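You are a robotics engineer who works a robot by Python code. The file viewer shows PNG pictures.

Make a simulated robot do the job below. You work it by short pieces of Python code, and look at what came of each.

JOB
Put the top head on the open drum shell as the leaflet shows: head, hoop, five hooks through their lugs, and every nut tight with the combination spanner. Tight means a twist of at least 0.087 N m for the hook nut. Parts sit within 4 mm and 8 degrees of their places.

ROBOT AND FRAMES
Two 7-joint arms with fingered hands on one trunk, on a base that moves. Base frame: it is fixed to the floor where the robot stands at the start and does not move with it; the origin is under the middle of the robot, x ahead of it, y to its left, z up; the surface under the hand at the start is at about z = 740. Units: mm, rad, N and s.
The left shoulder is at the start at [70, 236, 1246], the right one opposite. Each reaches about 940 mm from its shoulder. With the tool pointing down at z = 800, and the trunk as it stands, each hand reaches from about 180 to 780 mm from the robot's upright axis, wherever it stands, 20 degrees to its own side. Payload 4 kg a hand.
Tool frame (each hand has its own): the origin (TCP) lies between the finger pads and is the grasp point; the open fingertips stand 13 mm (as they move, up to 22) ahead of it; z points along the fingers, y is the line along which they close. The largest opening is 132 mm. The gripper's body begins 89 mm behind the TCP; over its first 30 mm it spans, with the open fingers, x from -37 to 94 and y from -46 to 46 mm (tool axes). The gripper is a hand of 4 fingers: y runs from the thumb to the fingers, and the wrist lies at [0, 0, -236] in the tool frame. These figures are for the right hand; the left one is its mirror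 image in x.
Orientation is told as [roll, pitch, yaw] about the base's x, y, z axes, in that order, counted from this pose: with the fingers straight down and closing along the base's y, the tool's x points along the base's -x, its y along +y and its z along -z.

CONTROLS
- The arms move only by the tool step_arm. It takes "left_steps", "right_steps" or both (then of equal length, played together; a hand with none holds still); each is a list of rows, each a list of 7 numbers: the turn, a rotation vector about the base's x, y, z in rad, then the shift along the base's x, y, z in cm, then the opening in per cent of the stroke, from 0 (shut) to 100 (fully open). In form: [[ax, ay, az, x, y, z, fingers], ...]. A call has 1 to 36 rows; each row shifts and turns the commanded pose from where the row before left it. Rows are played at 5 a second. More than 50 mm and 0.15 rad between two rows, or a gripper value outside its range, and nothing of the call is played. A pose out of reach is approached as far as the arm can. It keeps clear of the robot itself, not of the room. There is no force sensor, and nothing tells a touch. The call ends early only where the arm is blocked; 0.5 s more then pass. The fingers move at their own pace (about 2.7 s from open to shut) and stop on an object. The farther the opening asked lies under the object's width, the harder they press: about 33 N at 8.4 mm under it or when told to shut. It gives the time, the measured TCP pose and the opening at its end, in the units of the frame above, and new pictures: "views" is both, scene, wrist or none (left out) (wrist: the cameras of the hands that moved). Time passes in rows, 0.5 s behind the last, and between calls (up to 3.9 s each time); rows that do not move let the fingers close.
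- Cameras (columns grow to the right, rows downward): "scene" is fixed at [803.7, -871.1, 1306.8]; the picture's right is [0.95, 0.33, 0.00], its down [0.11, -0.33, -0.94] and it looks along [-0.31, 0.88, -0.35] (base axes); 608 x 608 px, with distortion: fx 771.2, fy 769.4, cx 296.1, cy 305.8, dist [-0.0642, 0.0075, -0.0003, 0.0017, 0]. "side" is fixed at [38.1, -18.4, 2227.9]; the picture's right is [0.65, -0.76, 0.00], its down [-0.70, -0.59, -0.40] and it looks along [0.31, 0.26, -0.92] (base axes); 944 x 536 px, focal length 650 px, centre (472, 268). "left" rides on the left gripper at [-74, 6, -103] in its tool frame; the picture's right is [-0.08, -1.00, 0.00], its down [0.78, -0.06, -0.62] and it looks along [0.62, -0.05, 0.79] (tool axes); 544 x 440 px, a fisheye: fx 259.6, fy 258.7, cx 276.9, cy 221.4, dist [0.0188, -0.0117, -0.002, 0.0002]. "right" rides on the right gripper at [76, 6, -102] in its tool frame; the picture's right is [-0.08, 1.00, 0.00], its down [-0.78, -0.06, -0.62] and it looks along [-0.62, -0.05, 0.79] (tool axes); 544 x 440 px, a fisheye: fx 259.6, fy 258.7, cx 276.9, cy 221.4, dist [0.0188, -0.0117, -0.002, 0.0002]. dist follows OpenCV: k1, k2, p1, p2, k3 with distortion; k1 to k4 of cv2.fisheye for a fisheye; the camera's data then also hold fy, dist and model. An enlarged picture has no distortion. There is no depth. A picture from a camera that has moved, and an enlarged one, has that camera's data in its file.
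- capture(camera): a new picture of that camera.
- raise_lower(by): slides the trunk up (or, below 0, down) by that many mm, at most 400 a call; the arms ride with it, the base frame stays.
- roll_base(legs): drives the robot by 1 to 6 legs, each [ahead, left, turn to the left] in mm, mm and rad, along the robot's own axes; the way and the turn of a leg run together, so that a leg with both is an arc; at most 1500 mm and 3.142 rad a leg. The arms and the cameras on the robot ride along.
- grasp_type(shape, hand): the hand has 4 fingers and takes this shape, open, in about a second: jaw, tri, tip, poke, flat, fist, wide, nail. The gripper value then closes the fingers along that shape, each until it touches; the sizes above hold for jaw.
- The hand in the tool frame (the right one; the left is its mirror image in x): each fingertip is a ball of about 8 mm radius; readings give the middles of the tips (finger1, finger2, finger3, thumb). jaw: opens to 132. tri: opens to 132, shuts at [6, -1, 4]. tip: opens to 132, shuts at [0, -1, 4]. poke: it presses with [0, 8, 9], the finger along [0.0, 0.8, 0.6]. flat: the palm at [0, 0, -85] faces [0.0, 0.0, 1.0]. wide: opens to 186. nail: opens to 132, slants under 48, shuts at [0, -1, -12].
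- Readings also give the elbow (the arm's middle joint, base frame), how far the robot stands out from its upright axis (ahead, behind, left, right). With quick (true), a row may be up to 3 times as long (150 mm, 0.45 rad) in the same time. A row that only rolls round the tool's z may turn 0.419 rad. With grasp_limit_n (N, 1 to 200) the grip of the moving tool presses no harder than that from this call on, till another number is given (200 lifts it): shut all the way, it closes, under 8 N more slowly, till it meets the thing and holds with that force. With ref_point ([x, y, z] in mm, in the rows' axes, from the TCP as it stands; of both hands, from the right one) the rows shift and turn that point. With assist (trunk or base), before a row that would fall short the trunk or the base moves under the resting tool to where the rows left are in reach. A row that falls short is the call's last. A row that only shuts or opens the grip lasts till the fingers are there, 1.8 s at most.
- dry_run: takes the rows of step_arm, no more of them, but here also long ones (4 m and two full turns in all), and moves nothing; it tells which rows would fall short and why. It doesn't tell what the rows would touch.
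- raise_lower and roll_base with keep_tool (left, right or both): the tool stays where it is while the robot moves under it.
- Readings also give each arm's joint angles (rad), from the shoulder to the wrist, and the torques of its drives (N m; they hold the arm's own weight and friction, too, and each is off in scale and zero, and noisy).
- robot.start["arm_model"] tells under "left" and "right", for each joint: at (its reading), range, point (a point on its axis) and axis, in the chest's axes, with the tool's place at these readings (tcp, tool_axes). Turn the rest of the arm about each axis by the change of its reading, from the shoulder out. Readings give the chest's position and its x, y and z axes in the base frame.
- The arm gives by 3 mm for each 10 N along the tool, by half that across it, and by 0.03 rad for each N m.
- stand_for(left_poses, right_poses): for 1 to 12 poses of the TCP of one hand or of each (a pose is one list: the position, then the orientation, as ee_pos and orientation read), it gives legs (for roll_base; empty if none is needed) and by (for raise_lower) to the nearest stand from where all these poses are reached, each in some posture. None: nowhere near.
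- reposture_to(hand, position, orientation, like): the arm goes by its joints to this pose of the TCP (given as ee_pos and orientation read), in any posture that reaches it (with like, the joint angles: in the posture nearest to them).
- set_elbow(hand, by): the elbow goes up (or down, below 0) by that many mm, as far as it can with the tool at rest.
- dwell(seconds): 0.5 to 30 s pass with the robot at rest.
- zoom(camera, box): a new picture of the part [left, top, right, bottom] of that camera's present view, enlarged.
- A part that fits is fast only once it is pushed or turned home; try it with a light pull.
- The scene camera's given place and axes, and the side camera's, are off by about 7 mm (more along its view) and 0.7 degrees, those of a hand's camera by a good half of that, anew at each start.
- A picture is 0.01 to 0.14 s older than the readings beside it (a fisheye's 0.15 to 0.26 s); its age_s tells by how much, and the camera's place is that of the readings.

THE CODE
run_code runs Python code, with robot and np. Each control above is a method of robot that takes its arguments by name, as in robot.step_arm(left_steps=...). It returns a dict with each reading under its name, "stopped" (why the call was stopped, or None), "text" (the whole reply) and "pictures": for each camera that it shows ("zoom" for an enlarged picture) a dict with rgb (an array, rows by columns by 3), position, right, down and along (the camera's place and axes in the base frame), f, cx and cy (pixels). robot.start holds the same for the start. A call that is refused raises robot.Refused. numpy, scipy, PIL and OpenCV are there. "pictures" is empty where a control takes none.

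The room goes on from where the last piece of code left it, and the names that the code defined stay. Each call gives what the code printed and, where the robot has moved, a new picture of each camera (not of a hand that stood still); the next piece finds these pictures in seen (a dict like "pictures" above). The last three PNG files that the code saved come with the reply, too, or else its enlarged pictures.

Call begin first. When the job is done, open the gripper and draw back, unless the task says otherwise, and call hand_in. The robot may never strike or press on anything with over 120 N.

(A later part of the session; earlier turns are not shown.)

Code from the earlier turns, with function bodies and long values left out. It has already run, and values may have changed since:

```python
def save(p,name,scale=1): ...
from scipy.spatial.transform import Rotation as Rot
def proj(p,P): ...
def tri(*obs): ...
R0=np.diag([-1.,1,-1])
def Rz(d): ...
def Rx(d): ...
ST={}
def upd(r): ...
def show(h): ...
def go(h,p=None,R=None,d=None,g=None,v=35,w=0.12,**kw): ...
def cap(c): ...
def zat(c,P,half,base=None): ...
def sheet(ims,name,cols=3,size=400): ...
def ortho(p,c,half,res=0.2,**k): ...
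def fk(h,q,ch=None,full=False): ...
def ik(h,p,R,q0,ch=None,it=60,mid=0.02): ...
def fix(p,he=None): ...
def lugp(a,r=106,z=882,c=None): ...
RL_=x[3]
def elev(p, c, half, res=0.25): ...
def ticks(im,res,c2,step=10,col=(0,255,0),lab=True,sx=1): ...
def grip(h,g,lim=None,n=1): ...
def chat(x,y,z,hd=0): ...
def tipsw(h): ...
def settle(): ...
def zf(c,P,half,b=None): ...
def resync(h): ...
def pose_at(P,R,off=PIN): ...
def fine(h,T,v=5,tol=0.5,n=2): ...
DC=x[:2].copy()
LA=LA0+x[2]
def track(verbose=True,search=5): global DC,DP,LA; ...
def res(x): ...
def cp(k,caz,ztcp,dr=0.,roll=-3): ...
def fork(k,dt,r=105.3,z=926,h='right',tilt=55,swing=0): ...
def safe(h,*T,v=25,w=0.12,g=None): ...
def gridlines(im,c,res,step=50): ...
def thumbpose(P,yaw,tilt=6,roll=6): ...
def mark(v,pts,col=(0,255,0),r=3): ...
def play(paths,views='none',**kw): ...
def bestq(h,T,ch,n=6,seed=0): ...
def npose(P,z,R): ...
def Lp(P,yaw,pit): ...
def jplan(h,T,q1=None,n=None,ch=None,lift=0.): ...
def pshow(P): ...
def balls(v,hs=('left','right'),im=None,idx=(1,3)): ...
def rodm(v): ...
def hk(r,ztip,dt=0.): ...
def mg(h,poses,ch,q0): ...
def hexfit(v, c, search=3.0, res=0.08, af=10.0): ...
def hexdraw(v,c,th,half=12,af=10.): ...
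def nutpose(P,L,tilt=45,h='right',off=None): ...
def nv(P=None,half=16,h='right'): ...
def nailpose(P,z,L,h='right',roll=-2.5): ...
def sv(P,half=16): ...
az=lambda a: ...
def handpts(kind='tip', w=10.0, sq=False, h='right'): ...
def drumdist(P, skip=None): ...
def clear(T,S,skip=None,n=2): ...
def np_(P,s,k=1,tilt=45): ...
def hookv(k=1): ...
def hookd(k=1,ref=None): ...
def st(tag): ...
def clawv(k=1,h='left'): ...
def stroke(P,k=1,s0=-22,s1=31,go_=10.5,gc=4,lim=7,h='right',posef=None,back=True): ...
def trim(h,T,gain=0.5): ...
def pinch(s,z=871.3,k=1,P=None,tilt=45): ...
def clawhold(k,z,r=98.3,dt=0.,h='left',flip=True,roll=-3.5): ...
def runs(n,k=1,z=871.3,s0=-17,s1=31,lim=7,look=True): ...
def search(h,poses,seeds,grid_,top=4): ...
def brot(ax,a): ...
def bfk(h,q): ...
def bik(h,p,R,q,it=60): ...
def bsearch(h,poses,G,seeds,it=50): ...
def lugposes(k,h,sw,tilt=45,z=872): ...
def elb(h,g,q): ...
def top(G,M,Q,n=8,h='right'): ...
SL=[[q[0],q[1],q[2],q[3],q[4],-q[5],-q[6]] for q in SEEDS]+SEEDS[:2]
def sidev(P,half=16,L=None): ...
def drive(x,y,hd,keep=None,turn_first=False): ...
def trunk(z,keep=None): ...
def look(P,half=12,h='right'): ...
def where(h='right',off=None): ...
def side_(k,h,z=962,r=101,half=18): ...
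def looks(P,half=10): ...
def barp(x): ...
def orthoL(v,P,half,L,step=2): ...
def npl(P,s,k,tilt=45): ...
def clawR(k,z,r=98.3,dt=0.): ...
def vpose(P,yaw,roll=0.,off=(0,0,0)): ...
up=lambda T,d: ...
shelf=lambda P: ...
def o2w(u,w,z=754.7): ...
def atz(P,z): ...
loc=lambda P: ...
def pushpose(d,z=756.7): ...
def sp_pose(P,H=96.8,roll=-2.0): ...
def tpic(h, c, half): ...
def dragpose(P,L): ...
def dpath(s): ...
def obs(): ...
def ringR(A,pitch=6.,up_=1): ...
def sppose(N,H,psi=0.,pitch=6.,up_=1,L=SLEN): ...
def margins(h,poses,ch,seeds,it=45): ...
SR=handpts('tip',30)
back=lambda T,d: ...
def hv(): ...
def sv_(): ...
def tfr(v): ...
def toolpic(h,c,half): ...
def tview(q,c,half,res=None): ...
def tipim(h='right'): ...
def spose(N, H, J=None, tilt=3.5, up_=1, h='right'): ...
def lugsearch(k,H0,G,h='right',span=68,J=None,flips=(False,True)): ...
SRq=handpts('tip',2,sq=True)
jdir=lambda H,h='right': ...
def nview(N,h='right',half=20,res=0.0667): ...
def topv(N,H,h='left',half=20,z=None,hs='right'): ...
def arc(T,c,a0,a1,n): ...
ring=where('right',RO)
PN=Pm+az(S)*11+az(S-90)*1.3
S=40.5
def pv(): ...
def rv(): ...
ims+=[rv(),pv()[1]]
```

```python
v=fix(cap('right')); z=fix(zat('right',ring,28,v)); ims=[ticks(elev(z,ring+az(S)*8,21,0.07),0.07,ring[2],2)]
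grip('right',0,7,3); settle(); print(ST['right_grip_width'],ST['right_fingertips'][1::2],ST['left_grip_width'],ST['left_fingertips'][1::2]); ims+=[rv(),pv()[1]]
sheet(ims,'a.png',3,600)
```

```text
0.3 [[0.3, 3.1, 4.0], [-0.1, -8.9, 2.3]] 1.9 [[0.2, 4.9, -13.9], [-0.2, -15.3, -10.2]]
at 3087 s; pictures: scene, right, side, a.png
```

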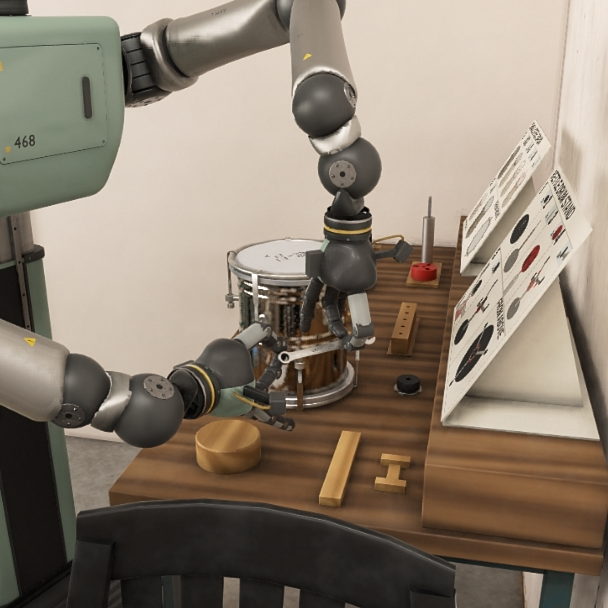

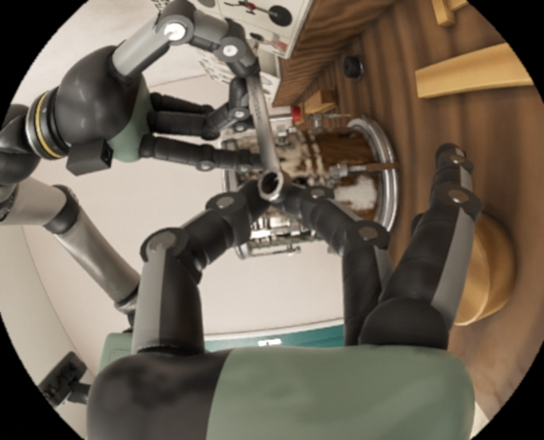

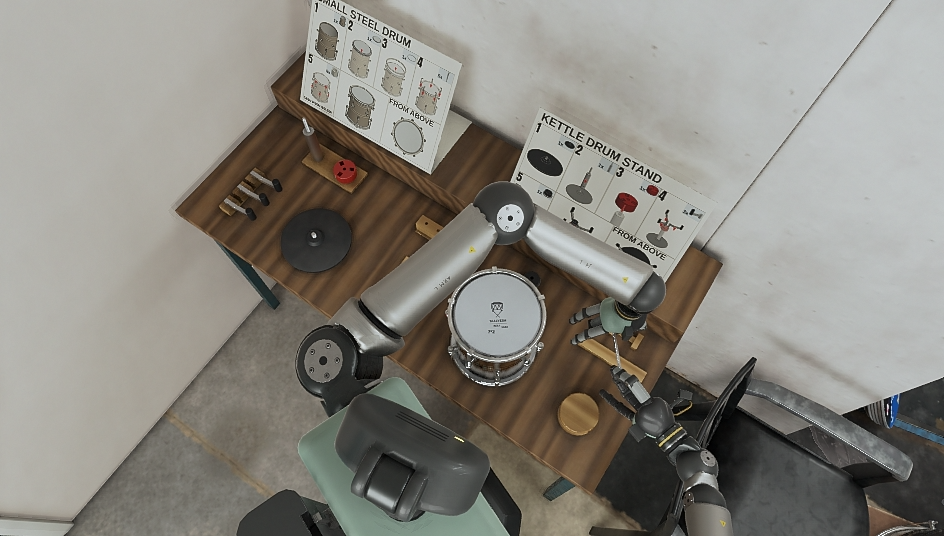

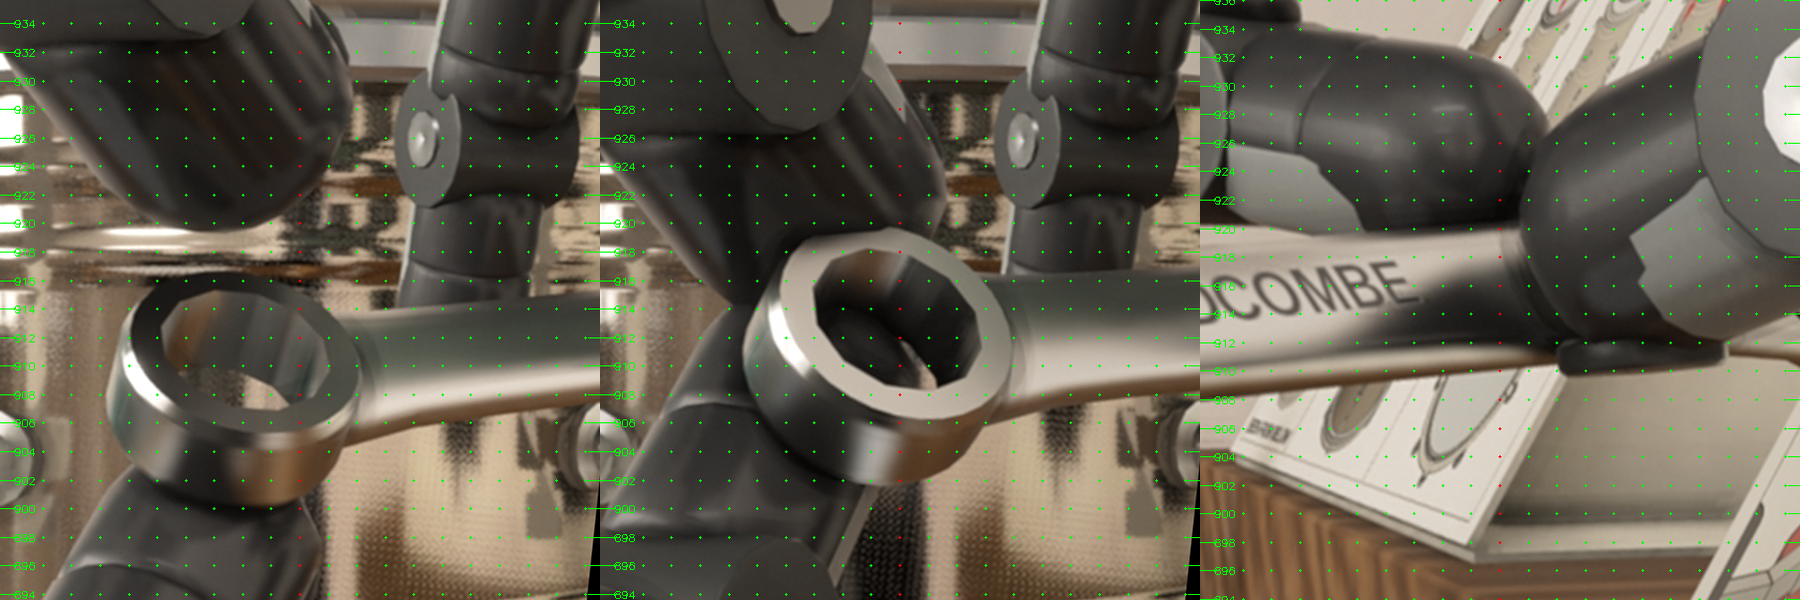

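```python
sheet([zf('left',PN,22),zf('left',PN-az(S)*30,70),zf('scene',PN,22),zf('scene',ring,25),zf('side',ring+az(S)*40,70),zf('right',PN+az(S)*30,25)],'a.png',3,600)
print(ST['left_fingertips'],ST['time_s'])
```

```text
[[-23.4, 78.0, 3.1], [0.2, 4.9, -13.9], [23.0, 78.1, 3.8], [-0.2, -15.3, -10.2]] 3086.9
at 3087 s; pictures: a.png
```

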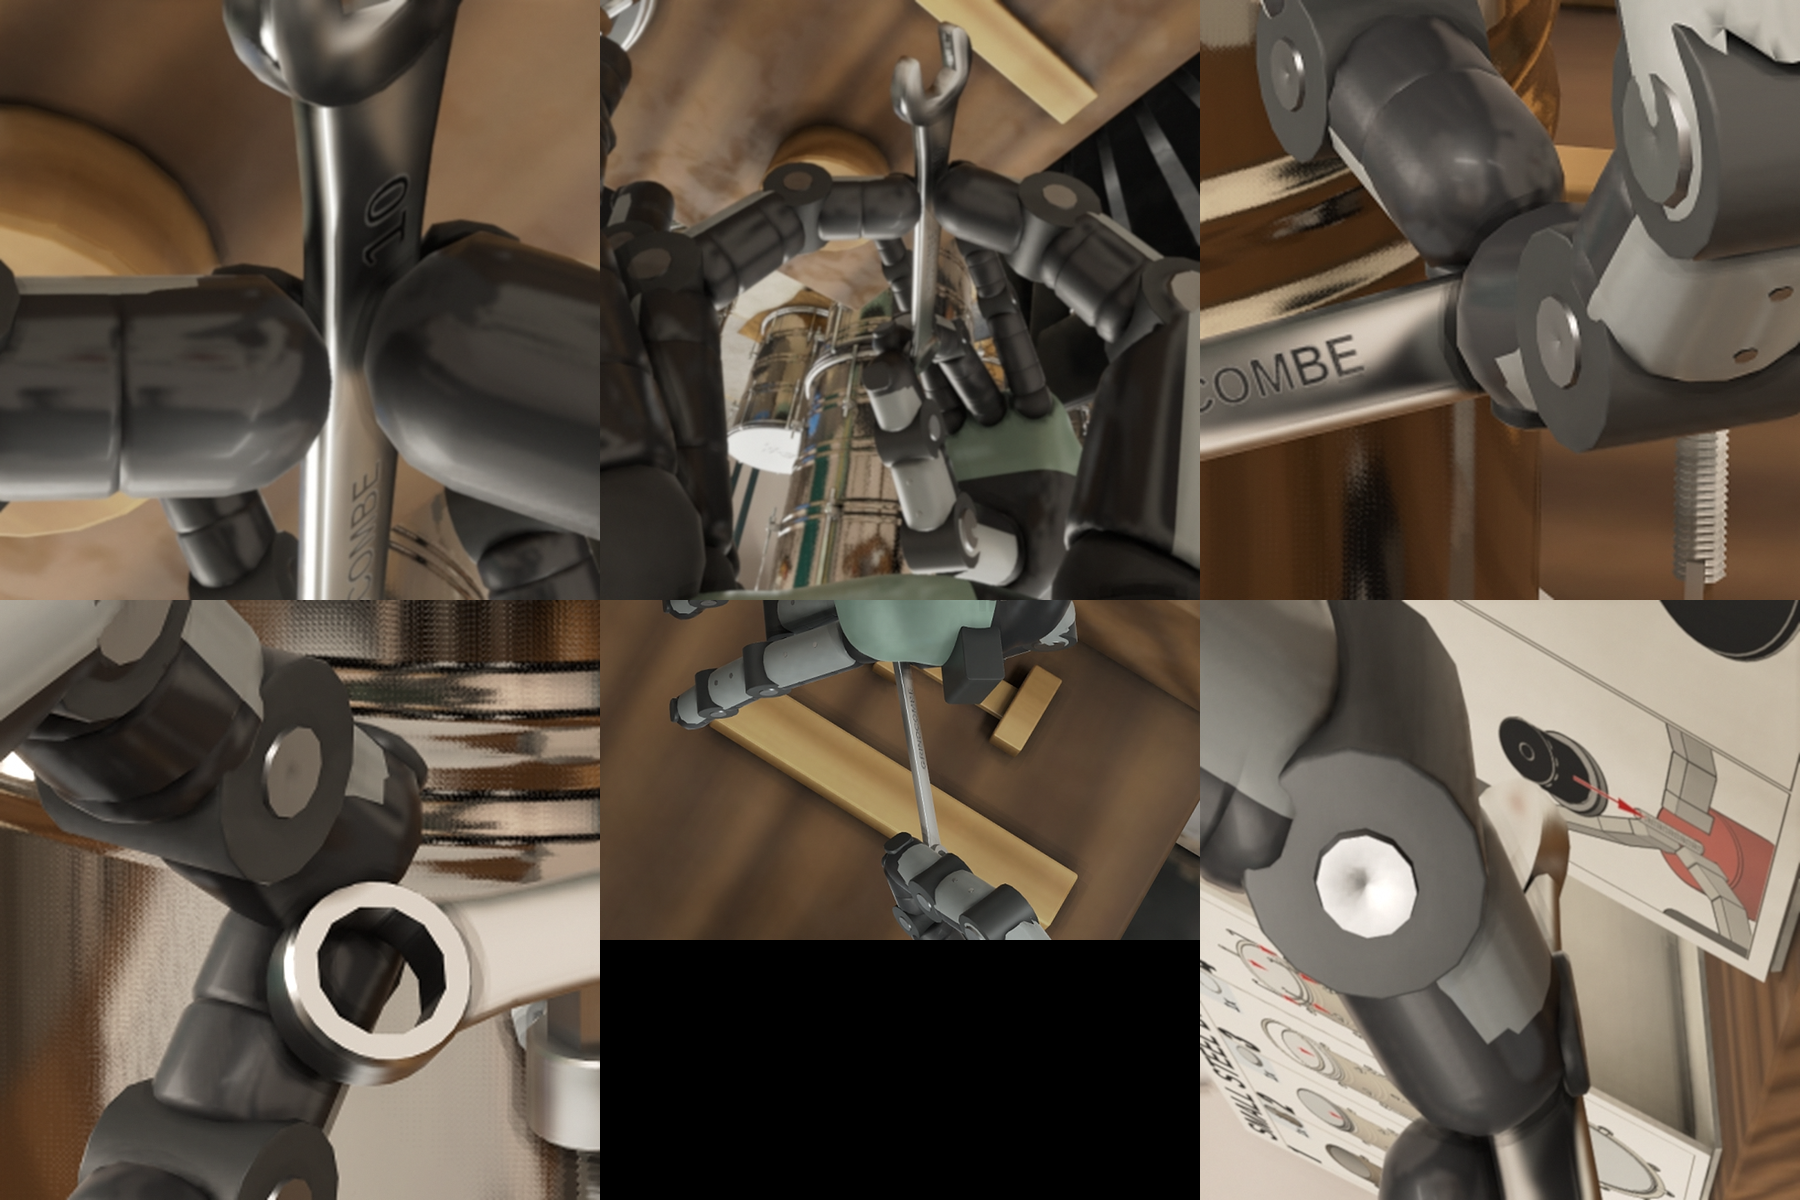

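```python
go('right',d=az(130)*6-az(75)*2,v=2); go('right',d=-az(60)*25+az(130)*4,v=6); settle()
print(ST['left_grip_width'],ST['left_fingertips'][1::2])
def rtri():
    return zf('scene',ring,25),zf('right',ring,25),zf('side',ring,25),zf('left',ring,25)
V=rtri(); sheet(V,'a.png',2,608)
```

```text
0.9 [[0.4, 6.4, -12.3], [-0.2, -15.3, -10.2]]
at 3090 s; pictures: scene, right, side, a.png
```

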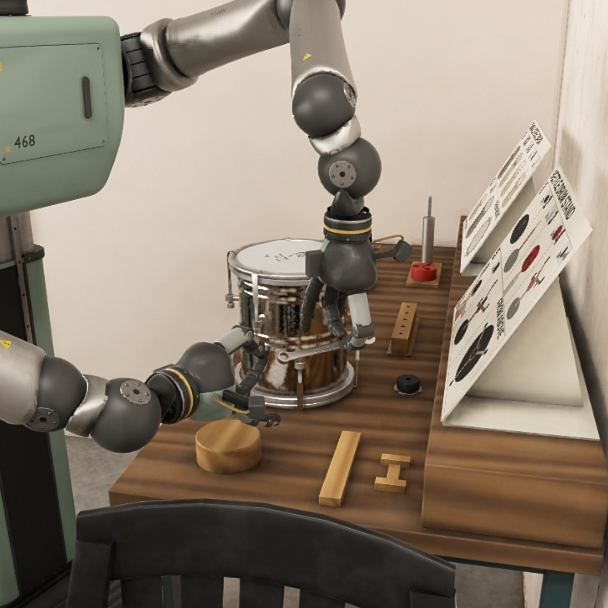

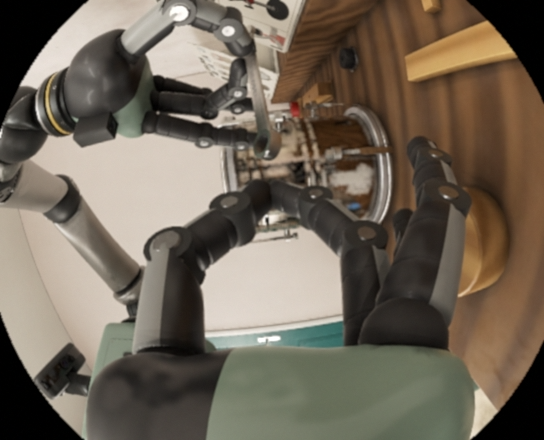

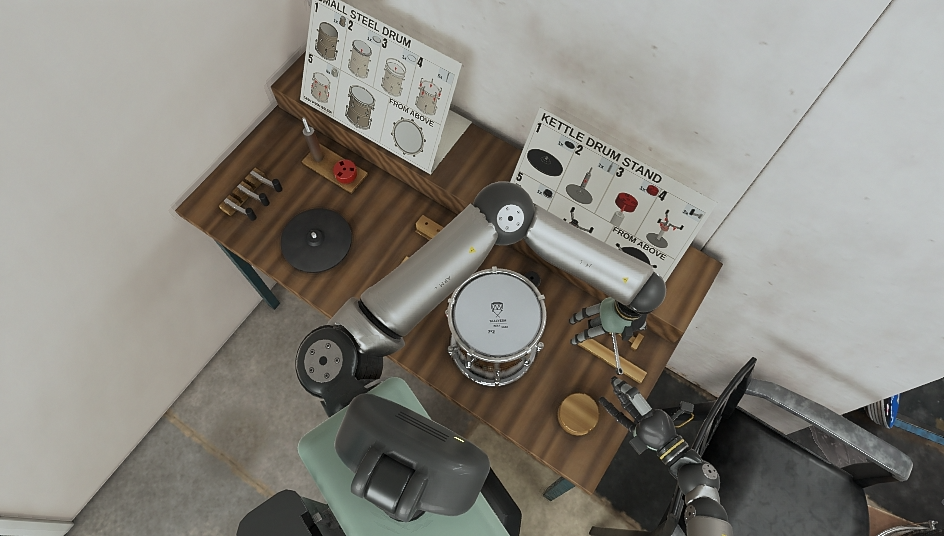

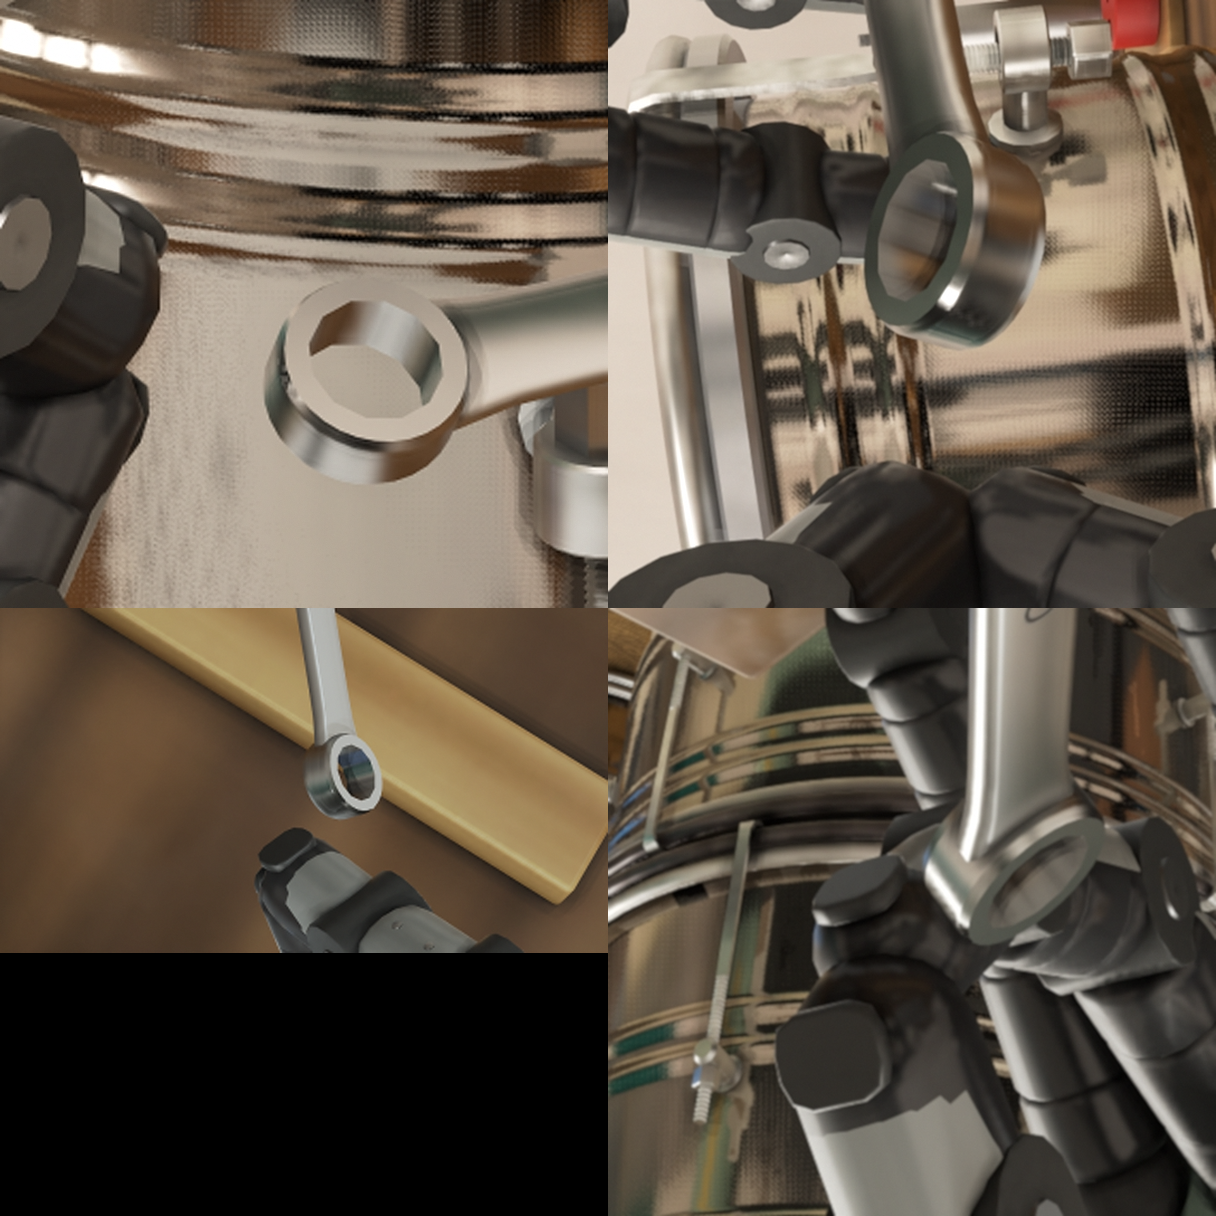

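```python
def sc(v,uv): s=max(v['rgb'].shape[:2])/608; return np.array([uv],float)*s
F=[(376,359),(310,229),(356,164),(427,272)]; Bc=[(367,382),(347,240),(344,168),(407,258)]
Pf,r1=tri(*[(v,sc(v,u)) for v,u in zip(V,F)]); Pb,r2=tri(*[(v,sc(v,u)) for v,u in zip(V,Bc)])
A_=[];b_=[]
for v,f,b in zip(V,F,Bc):
    d=(sc(v,f)-sc(v,b))[0]; J=np.array([(proj(v,Pb+e)-proj(v,Pb))[0] for e in np.eye(3)]).T; s=np.linalg.norm(J)/1.4; A_.append(J/s); b_.append(d/s)
n=np.linalg.lstsq(np.vstack(A_),np.concatenate(b_),rcond=None)[0]; print(Pf,r1,Pb,r2,n,np.linalg.norm(n)); n/=np.linalg.norm(n)
sd=where('left',np.array([0,-3,-5.]))-Pb; sd/=np.linalg.norm(sd); print(n,sd,n@sd)
n-=sd*(n@sd); n/=np.linalg.norm(n); u=np.cross(n,sd); u*=np.sign(u[2])
zt=sd*np.cos(np.radians(12))-u*np.sin(np.radians(12)); yt=-n; Rr=np.c_[np.cross(yt,zt),yt,zt]@Rx(-7)
RO=np.array([0,-0.9,4.3]); TRr=pose_at(Pb,Rr,RO); print(TRr,TRr[0]-236*Rr[:,2],ik('right',*TRr,ST['right_joint angles']))
print(clear(TRr,SR), (TRr[0]+SR[:,:3]@Rr.T)[:,2].min())
```

```text
[498.554 -38.49  913.873] [0.17, 0.43, 0.26, 0.07] [497.123 -37.423 911.448] [0.44, 0.63, 0.37, 0.82] [ 1.438 -1.065  2.411] 3.002845922453469
[ 0.479 -0.355  0.803] [0.7   0.713 0.036] 0.111793745580172
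(array([493.439, -39.815, 911.536]), array([[ 0.431, -0.499,  0.752],
       [-0.685,  0.363,  0.632],
       [-0.588, -0.787, -0.185]])) [ 315.905 -189.033  955.257] (array([ 0.71 ,  0.917, -1.436,  1.992,  0.187, -0.082, -1.609]), np.float64(1.7245934427529915e-13), np.float64(0.5217485810649836))
[(110.4, 'lug1', 46), (111.8, 'hook1', 46)] 819.8735802261015
at 3090 s; pictures: none, as the robot has not moved
```

```python
resync('right'); go('right',d=-az(60)*15,v=8); grip('right',17,7,1)
safe('right',back(TRr,40),v=8,w=0.07); go('right',*back(TRr,15),v=5); print(fine('right',TRr,v=2.5)); print((tipsw('right')[[1,3]]-Pb)@np.c_[Rr[:,0],n,np.cross(Rr[:,0],n)])
def rv2():
    out=[]
    for c in('right','scene','left'):
        v=zf(c,Pb,30); d=Pb-v['position']; d-=n*(d@n); d/=np.linalg.norm(d); out.append(ticks(ortho(v,Pb,24,0.08,ex=np.cross(d,n),ey=-n),0.08,0,2,lab=False))
    return out
sheet(rv2(),'a.png',3,600)
```

```text
[-0.007  0.707 -0.042]
[[ -0.029 -19.355   1.552]
 [ -0.562  19.519  -1.876]]
at 3100 s; pictures: scene, right, side, a.png
```

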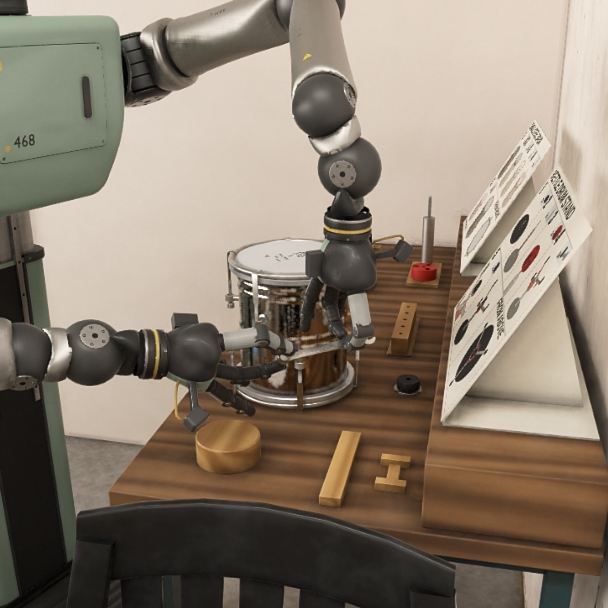

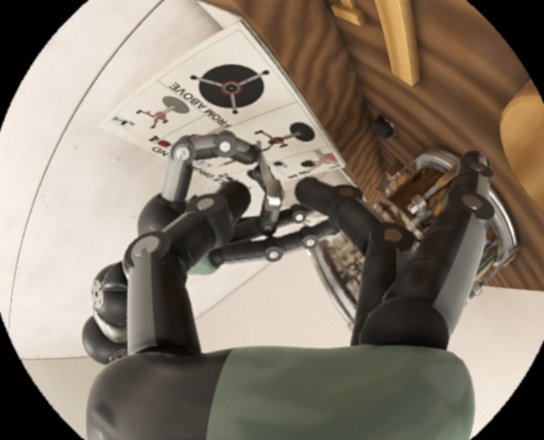

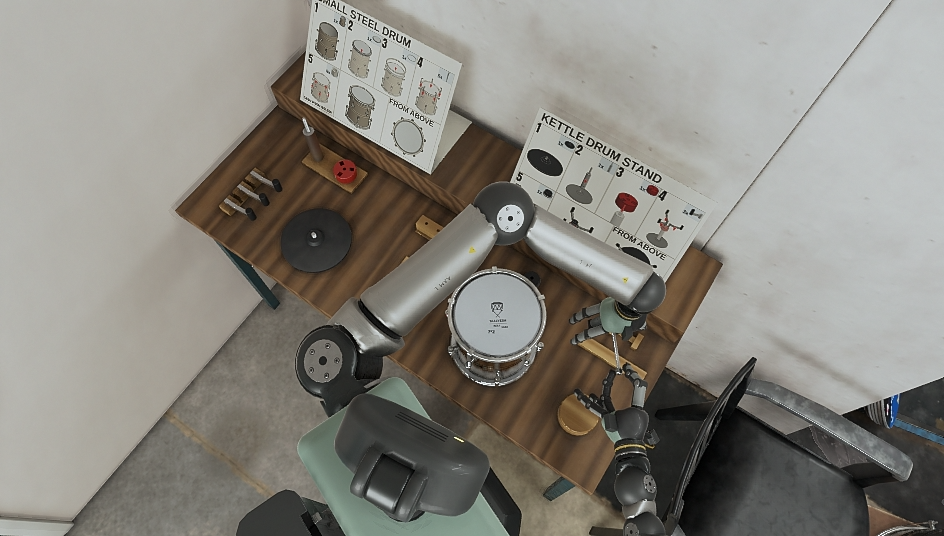

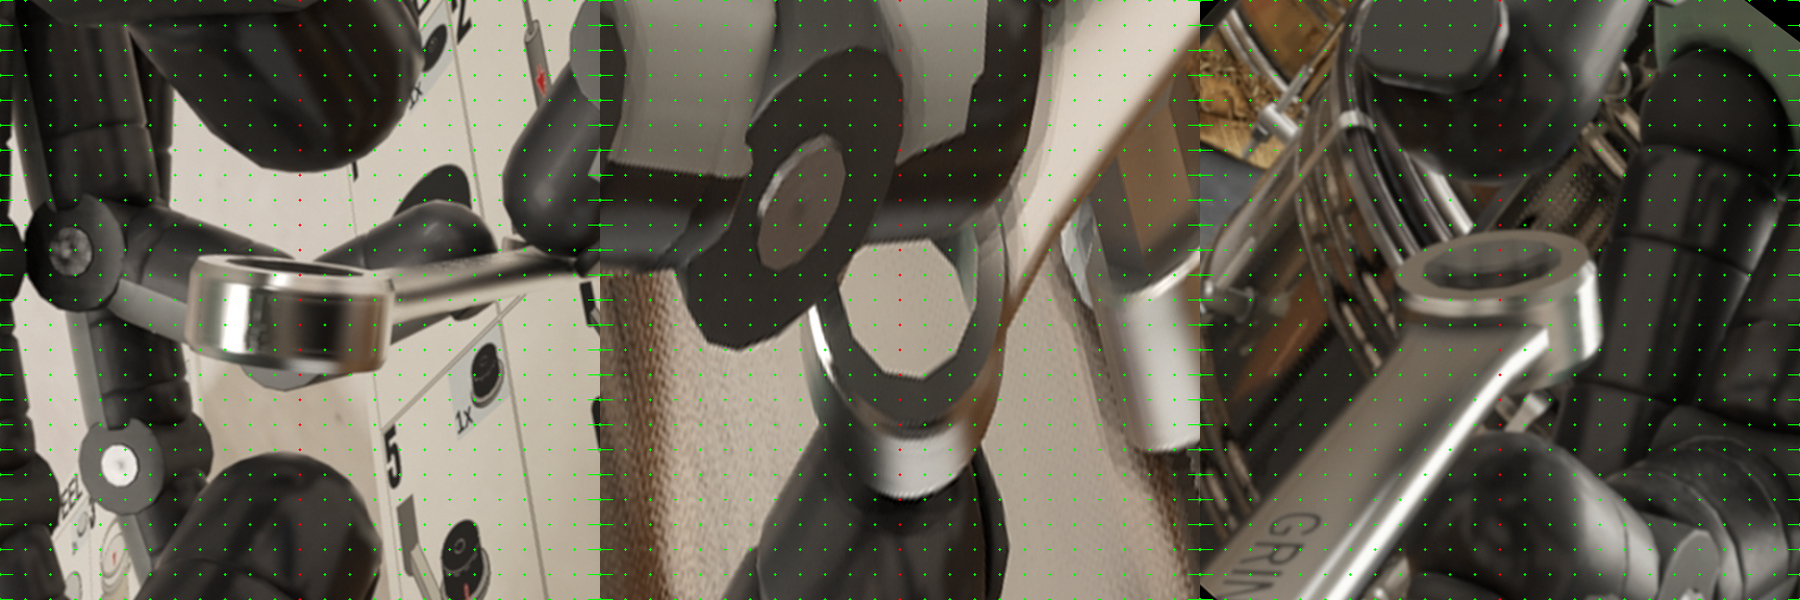

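```python
grip('right',0,8,3); settle(); print(ST['right_grip_width'],ST['right_fingertips'][1::2],ST['left_grip_width']); ims=rv2()
sheet(ims,'a.png',3,600)
```

```text
0.3 [[-0.6, 7.2, 5.4], [-0.3, -8.4, 2.6]] 1.2
at 3102 s; pictures: scene, right, side, a.png
```

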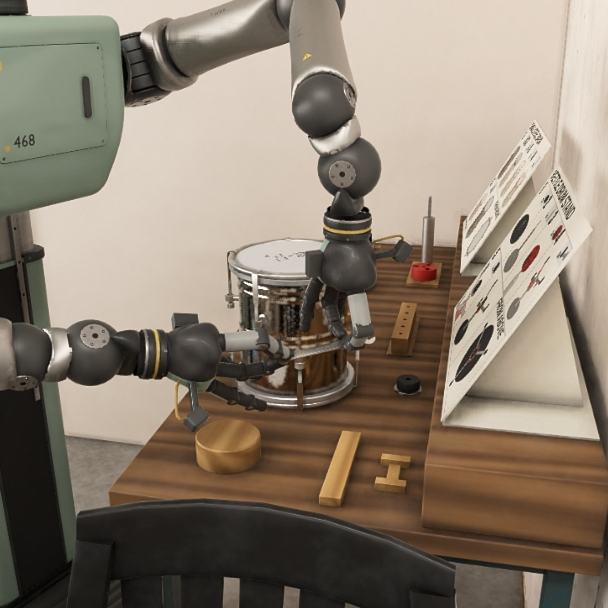

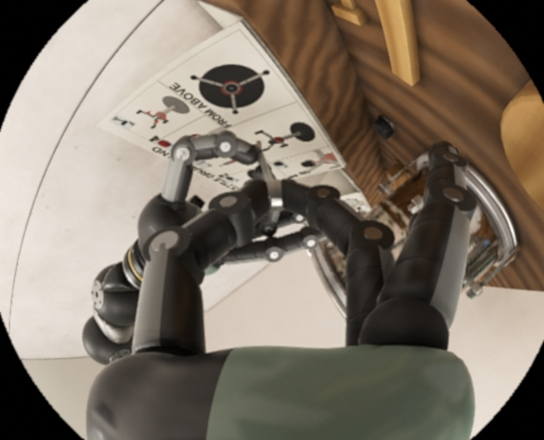

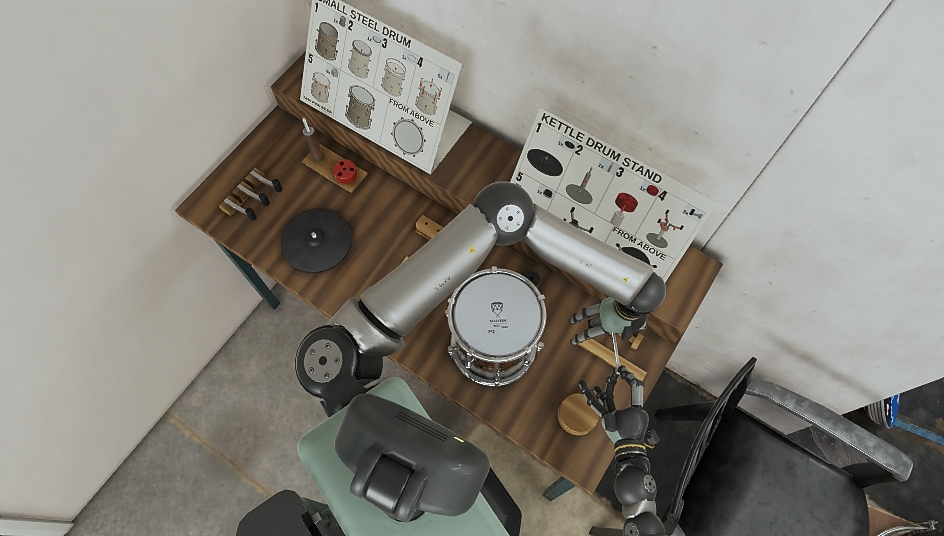

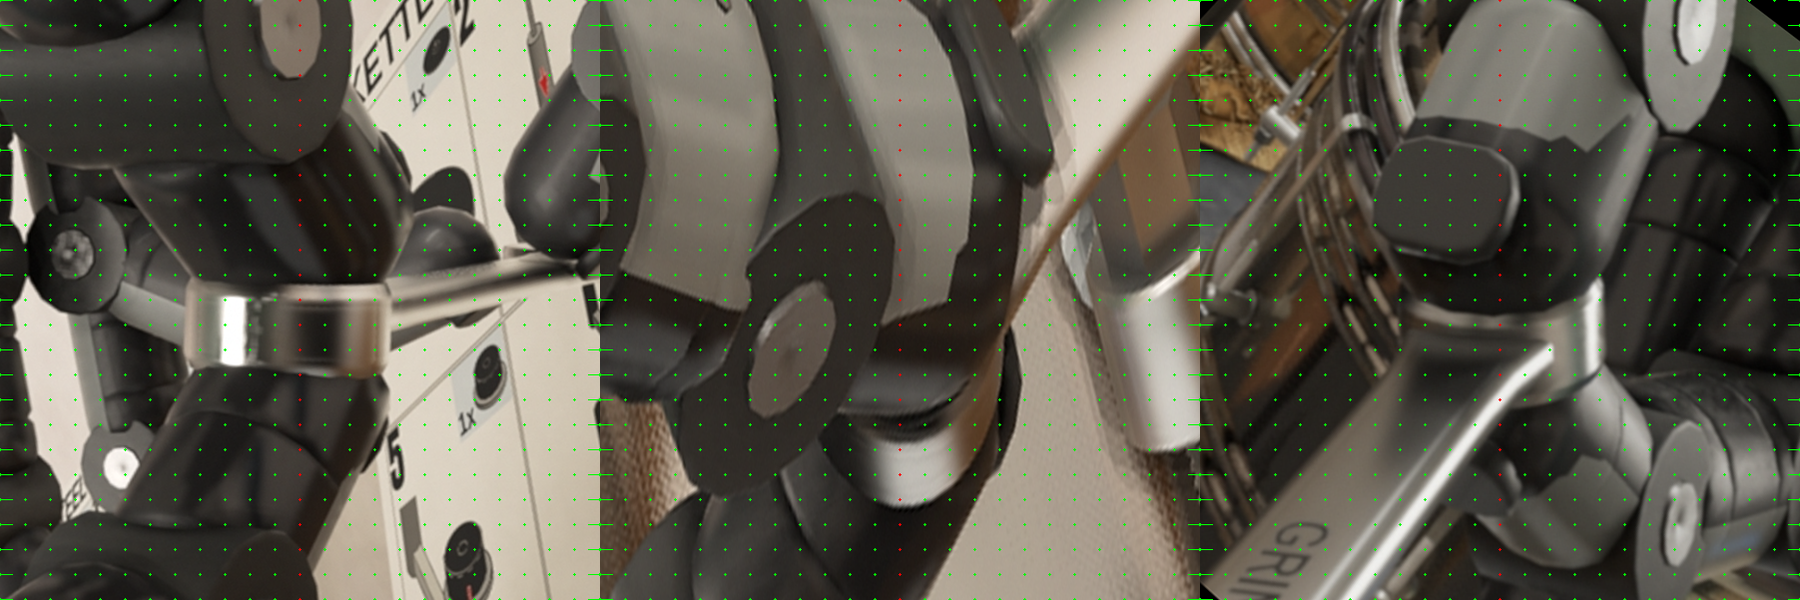

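```python
grip('left',26,7,2); go('left',d=[0,0,30],v=8); go('left',d=[5,10,45],v=15)
safe('left',(np.array([520.,130,1090]),Rz(30)@R0),(np.array([440.,330,1110]),Rz(40)@R0),v=30)
print(ST['right_fingertips'][1::2])
JF={'left':np.array([80.,-1,4.2]),'right':np.array([-80.,-1,4.2])}
def fpose(N,H,h,typ='A',J=None,pitch=5.4,tilt=0.):
    # flats grip: jaw centre J (tool frame) at N, handle toward H; typ A: wrist at H+90
    J=JF[h] if J is None else J; A=H-90 if typ=='A' else H+90
    up_=1 if (h=='right')==(typ=='A') else -1
    R=Rot.from_rotvec(az(H+270)*np.radians(tilt)).as_matrix()@ringR(A,pitch,up_)
    return pose_at(N,R,J)
HS4=[[0.3,0.3,-0.8,1.6,0.5,0,0],[0.9,0.8,-1.5,1.7,0.2,0.5,0.9],[0.9,0.8,-1.5,1.7,0.2,0.5,-2.0],[0.0,0.3,-1.0,1.6,1.0,-0.3,-2.5]]
def fsearch(k,H0,G,h,typ,span=68,n=3):
    N=lugp(LA[k],RL_,873); poses=[fpose(N,H0+d,h,typ) for d in np.linspace(-2,span,4)]
    seeds=np.array(HS4); 
    if h=='left': seeds[:,5:]*=-1
    M,Q=bsearch(h,poses,G,seeds,35)
    for i in range(len(G)):
        if M[i]>0:
            for q in Q[i][[0,1,3]]:
                P=fk(h,q,chat(*G[i]),True)[2]
                if min(np.hypot(*(P[j,:2]-G[i][:2])) for j in(4,5,6))<270: M[i]=-0.01
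    o='left' if h=='right' else 'right'; good=M>0.1
    MC=np.full(len(G),-1.); QC=np.zeros((len(G),1,7))
    if good.any(): MC[good],QC[good]=bsearch(o,[clawhold(k,962,h=o,flip=(o=='right'))],G[good],SL+[[1.8,0.3,-2,1.8,-1.1,0,2.5],[1.8,0.3,-2,1.8,-1.1,0,-2.5]],35)
    S_=np.minimum(M,MC*2)
    for i in np.argsort(-S_)[:n]: print(k,H0,G[i],'m',round(M[i],2),round(MC[i],2),Q[i][0].round(1),Q[i][-1].round(1),QC[i][0].round(1),elb(h,G[i],Q[i][0])[0],elb(h,G[i],Q[i][-1])[0],elb(o,G[i],QC[i][0])[0])
G=np.array([[x,y,z,hd] for x in(-200,-120,-40,40) for y in(100,180,260,340,420) for z in(1230,1300) for hd in(-20,0,20,40)],float)
for H0 in (25,45): fsearch(4,H0,G,'left','A')
for H0 in (3,): fsearch(3,H0,G,'left','A')
```

```text
[[-0.7, 7.1, 4.0], [-0.3, -8.4, 2.6]]
4 25 [-200.  100. 1230.   20.] m 0.45 0.27 [ 1.1  0.3 -1.7  0.5  0.2  1.3 -1.9] [ 0.7  0.7 -1.6  1.8  0.9 -0.5 -2.4] [ 1.9 -0.  -2.1  1.2 -1.2  0.5  2.7] [  44.  510. 1064.] [-114.  596. 1010.] [ 246.   49. 1333.]
4 25 [  40.  100. 1300.   40.] m 0.44 0.37 [ 1.1  0.4 -2.   1.1  0.3  1.1 -2. ] [ 0.4  0.8 -1.7  1.9  0.9 -0.1 -2.6] [ 2.   0.2 -2.1  2.1 -1.   0.1 -2.6] [  85.  594. 1131.] [-116.  561. 1050.] [ 521.  135. 1427.]
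4 25 [-200.  180. 1230.   20.] m 0.43 0.27 [ 1.1  0.3 -1.8  0.7  0.3  1.  -1.8] [ 0.7  0.5 -1.6  1.8  1.  -0.5 -2.5] [ 2.   0.2 -2.   1.5 -1.2  0.3  2.7] [  42.  597. 1070.] [-84. 629. 980.] [ 270.   46. 1345.]
4 45 [-200.  100. 1300.   20.] m 0.26 0.28 [ 0.9  0.5 -1.8  0.8  0.5  0.8 -1.8] [ 0.3  0.4 -1.4  1.5  1.2 -0.4 -2.7] [ 1.8 -0.  -2.   1.1 -1.2  0.3  2.7] [ -17.  554. 1103.] [-133.  474.  987.] [ 257.   53. 1350.]
4 45 [-200.  100. 1230.   40.] m 0.35 0.11 [ 1.1 -0.  -1.7  0.5  0.2  0.9 -1.9] [ 0.7  0.1 -1.7  1.5  1.1 -0.6 -2.6] [ 2.   0.5 -2.1  1.6 -1.3  0.3  2.9] [ -46.  495. 1060.] [-145.  481.  959.] [ 329.   34. 1339.]
4 45 [-200.  180. 1230.   40.] m 0.23 0.12 [ 1.1  0.  -1.8  0.8  0.3  0.7 -1.9] [ 0.6 -0.  -1.7  1.4  1.2 -0.6 -2.8] [ 2.1  0.8 -2.1  1.9 -1.3  0.2  2.9] [ -50.  581. 1060.] [-127.  498.  941.] [ 336.   35. 1342.]
3 3 [  40.  100. 1230.   20.] m 0.58 0.38 [ 1.1  0.4 -1.9  0.8  0.4  1.4 -1.8] [ 0.8  1.  -1.8  1.9  0.7 -0.1 -2.3] [ 2.1 -0.  -2.1  1.7 -1.1  0.4 -1.9] [ 269.  545. 1082.] [  73.  651. 1070.] [ 466.   40. 1388.]
3 3 [  40.  180. 1300.   20.] m 0.55 0.42 [ 1.   0.2 -1.9  0.6  0.3  1.4 -1.9] [ 0.6  0.7 -1.8  1.8  0.8 -0.1 -2.4] [ 2.   0.2 -2.1  1.9 -1.   0.2 -1.9] [ 283.  554. 1105.] [  98.  673. 1066.] [ 505.   63. 1419.]
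3 3 [  40.  180. 1230.   20.] m 0.54 0.43 [ 1.2  0.3 -2.   1.   0.3  1.2 -1.9] [ 0.7  0.8 -1.8  2.   0.8 -0.2 -2.4] [ 2.1  0.2 -2.1  1.9 -1.   0.4 -1.9] [ 281.  616. 1090.] [  98.  700. 1029.] [ 481.   49. 1405.]
at 3111 s; pictures: scene, left, side
```

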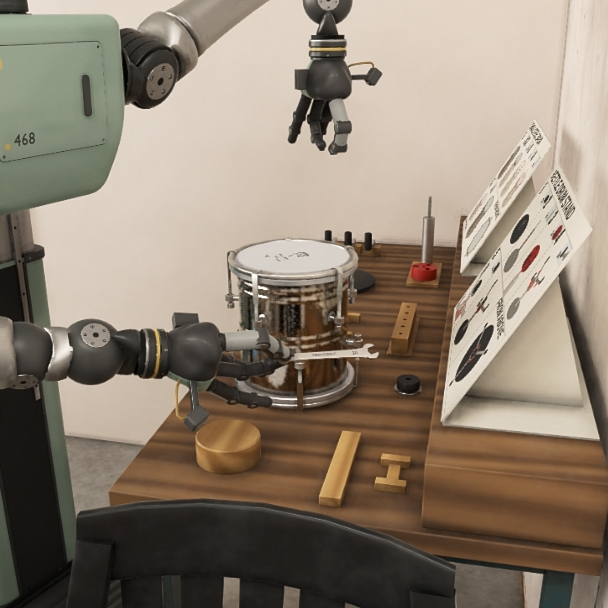

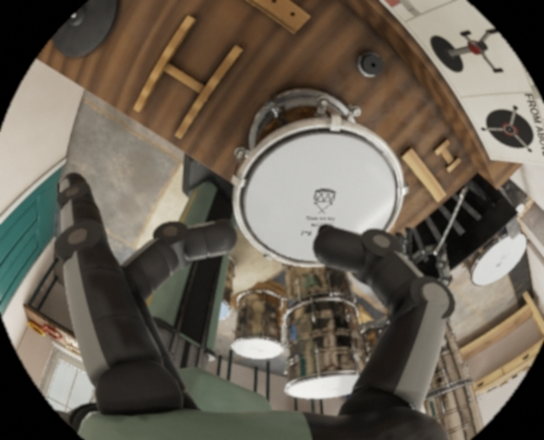

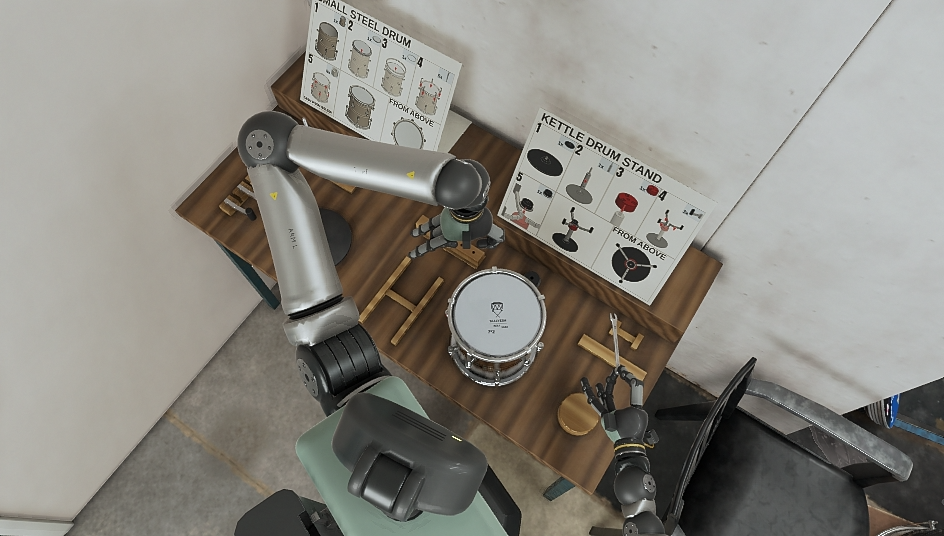

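```python
trunk(1340)
Tv=pose_at(np.array([470.,-30,1110]),Rz(70)@R0,RO)
q1,e,m=ik('right',*Tv,[2.0,0.6,-2.15,1.8,-1.2,0.3,-0.9]); print(q1,e,m)
P=jplan('right',Tv,q1,lift=30)
for p,R in P: print(p.round(0),R[:,2].round(2),clear((p+R[:,2]*0,R),np.vstack([SRq,[[-25,-14,126,14]]]),n=1))
safe('right',*P,v=18,w=0.08); settle(); show('right'); print(ST['right_fingertips'][1::2],ST['right_elbow'])
```

```text
trunk None [-18.4, 104.1, 1338.8]
[ 2.109  0.13  -2.023  1.663 -1.149  0.497  0.039] 1.5534790432669385e-13 0.31683800946721563
[ 494.   22. 1036.] [ 0.6   0.77 -0.23] [(62.0, 'hook1', 46)]
[ 486.   67. 1053.] [ 0.43  0.84 -0.32] [(49.2, 'hook1', 46)]
[ 474.   93. 1061.] [ 0.27  0.85 -0.44] [(43.9, 'hook1', 61)]
[ 464.   99. 1062.] [ 0.13  0.79 -0.6 ] [(31.0, 'hoop', 91)]
[ 459.   85. 1063.] [ 0.04  0.66 -0.75] [(7.6, 'hoop', 91)]
[ 460.   56. 1069.] [-0.01  0.47 -0.88] [(-8.5, 'hoop', 91)]
[ 464.   15. 1085.] [-0.02  0.24 -0.97] [(55.5, 'hoop', 91)]
[ 469.  -30. 1114.] [ 0.  0. -1.] [(136.1, 'hoop', 91)]
right pos [ 468.2  -31.3 1114.3] ori [-0.229  0.    69.786] w 0.0 err [-0.954 -1.608 -0.   ] [-0.079 -0.215 -0.214] q [ 2.005  0.187 -1.873  1.669 -1.309  0.398 -0.005]
[[0.4, 6.5, 3.9], [0.2, -6.4, 3.1]] [284.7, -253.5, 1477.2]
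at 3124 s; pictures: scene, right, left, side
```

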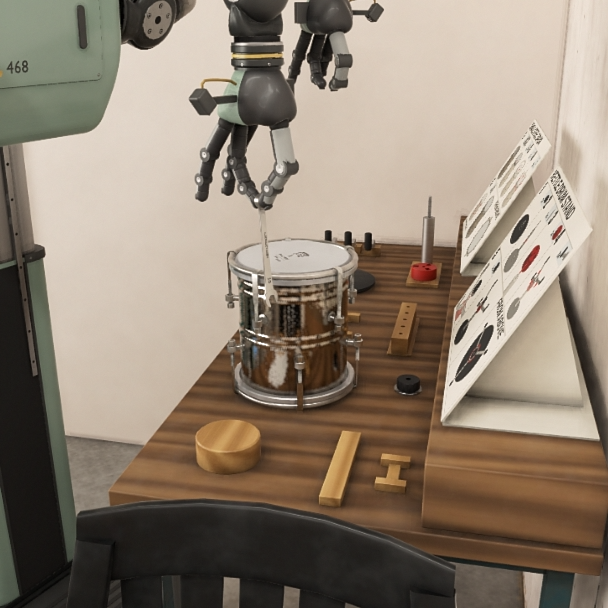

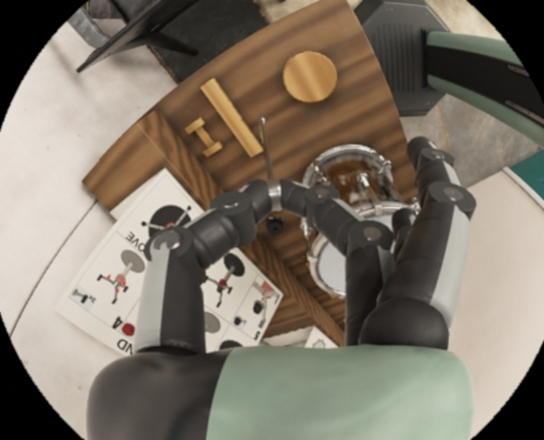

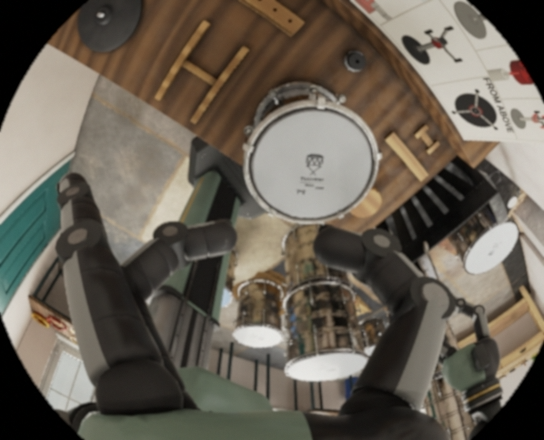

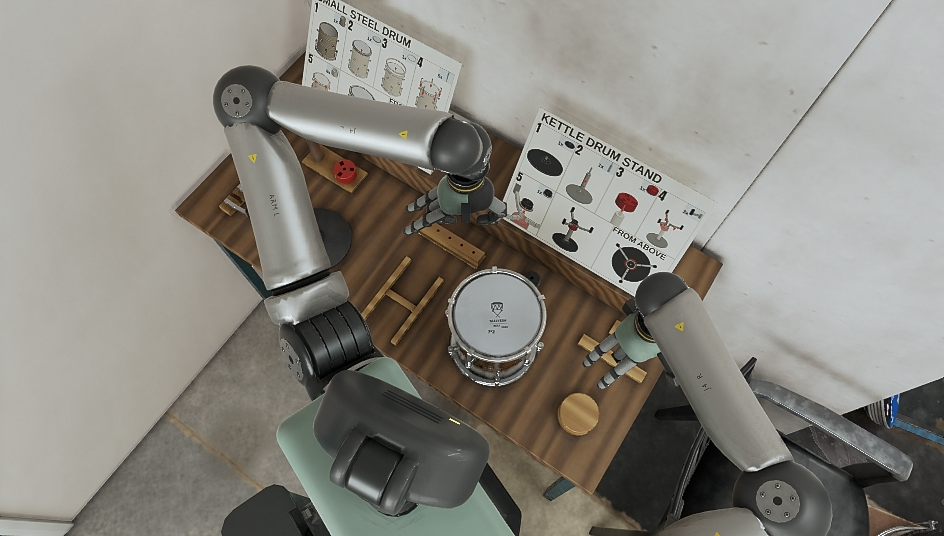

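```python
import inspect,time
track()
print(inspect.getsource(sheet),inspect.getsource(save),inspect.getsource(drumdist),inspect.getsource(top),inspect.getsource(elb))
a=zf('side',[*DC,950],140); b=zf('scene',[*DC,920],140); c=zf('scene',[468,-31,1060],100)
save(sheet([a['rgb'],b['rgb'],c['rgb']]) if False else a['rgb']) if False else None
show('left');show('right')
```

```text
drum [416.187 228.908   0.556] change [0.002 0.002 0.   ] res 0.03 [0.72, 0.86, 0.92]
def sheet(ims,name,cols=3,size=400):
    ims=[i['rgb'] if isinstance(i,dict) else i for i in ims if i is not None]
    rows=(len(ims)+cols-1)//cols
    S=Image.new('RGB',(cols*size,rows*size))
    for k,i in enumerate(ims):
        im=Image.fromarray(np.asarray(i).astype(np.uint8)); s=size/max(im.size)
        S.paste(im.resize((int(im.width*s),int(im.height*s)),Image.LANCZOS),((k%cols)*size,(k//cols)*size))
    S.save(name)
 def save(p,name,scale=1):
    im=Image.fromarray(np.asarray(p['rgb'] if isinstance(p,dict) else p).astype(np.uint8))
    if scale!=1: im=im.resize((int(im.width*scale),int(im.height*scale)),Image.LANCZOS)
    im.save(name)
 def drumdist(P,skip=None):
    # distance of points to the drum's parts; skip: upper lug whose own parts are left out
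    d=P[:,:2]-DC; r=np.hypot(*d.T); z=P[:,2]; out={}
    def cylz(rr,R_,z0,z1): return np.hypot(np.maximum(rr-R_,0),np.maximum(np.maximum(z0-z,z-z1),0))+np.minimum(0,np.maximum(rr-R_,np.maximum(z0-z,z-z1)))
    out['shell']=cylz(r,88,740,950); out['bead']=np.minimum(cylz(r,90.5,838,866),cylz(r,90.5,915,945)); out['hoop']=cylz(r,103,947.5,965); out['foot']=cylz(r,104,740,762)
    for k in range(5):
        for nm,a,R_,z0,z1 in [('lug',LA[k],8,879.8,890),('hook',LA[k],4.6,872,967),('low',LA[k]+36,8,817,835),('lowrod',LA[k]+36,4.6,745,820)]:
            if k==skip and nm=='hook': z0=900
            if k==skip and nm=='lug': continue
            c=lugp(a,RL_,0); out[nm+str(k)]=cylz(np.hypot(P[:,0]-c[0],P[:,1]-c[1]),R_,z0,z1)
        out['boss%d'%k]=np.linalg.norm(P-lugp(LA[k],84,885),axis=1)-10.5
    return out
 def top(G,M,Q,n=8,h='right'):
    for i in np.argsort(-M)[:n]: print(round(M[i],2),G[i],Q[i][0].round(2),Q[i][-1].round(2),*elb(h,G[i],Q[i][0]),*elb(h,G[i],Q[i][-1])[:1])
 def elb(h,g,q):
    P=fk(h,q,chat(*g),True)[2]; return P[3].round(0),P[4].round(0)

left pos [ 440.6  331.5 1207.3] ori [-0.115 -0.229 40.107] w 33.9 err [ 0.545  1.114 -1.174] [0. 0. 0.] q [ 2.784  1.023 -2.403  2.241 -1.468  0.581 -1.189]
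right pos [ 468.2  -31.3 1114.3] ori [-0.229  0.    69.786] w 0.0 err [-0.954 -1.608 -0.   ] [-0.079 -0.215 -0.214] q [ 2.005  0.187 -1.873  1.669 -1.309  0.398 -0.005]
at 3124 s; pictures: 6579_zoom.png, 6581_zoom.png, 6583_zoom.png
```

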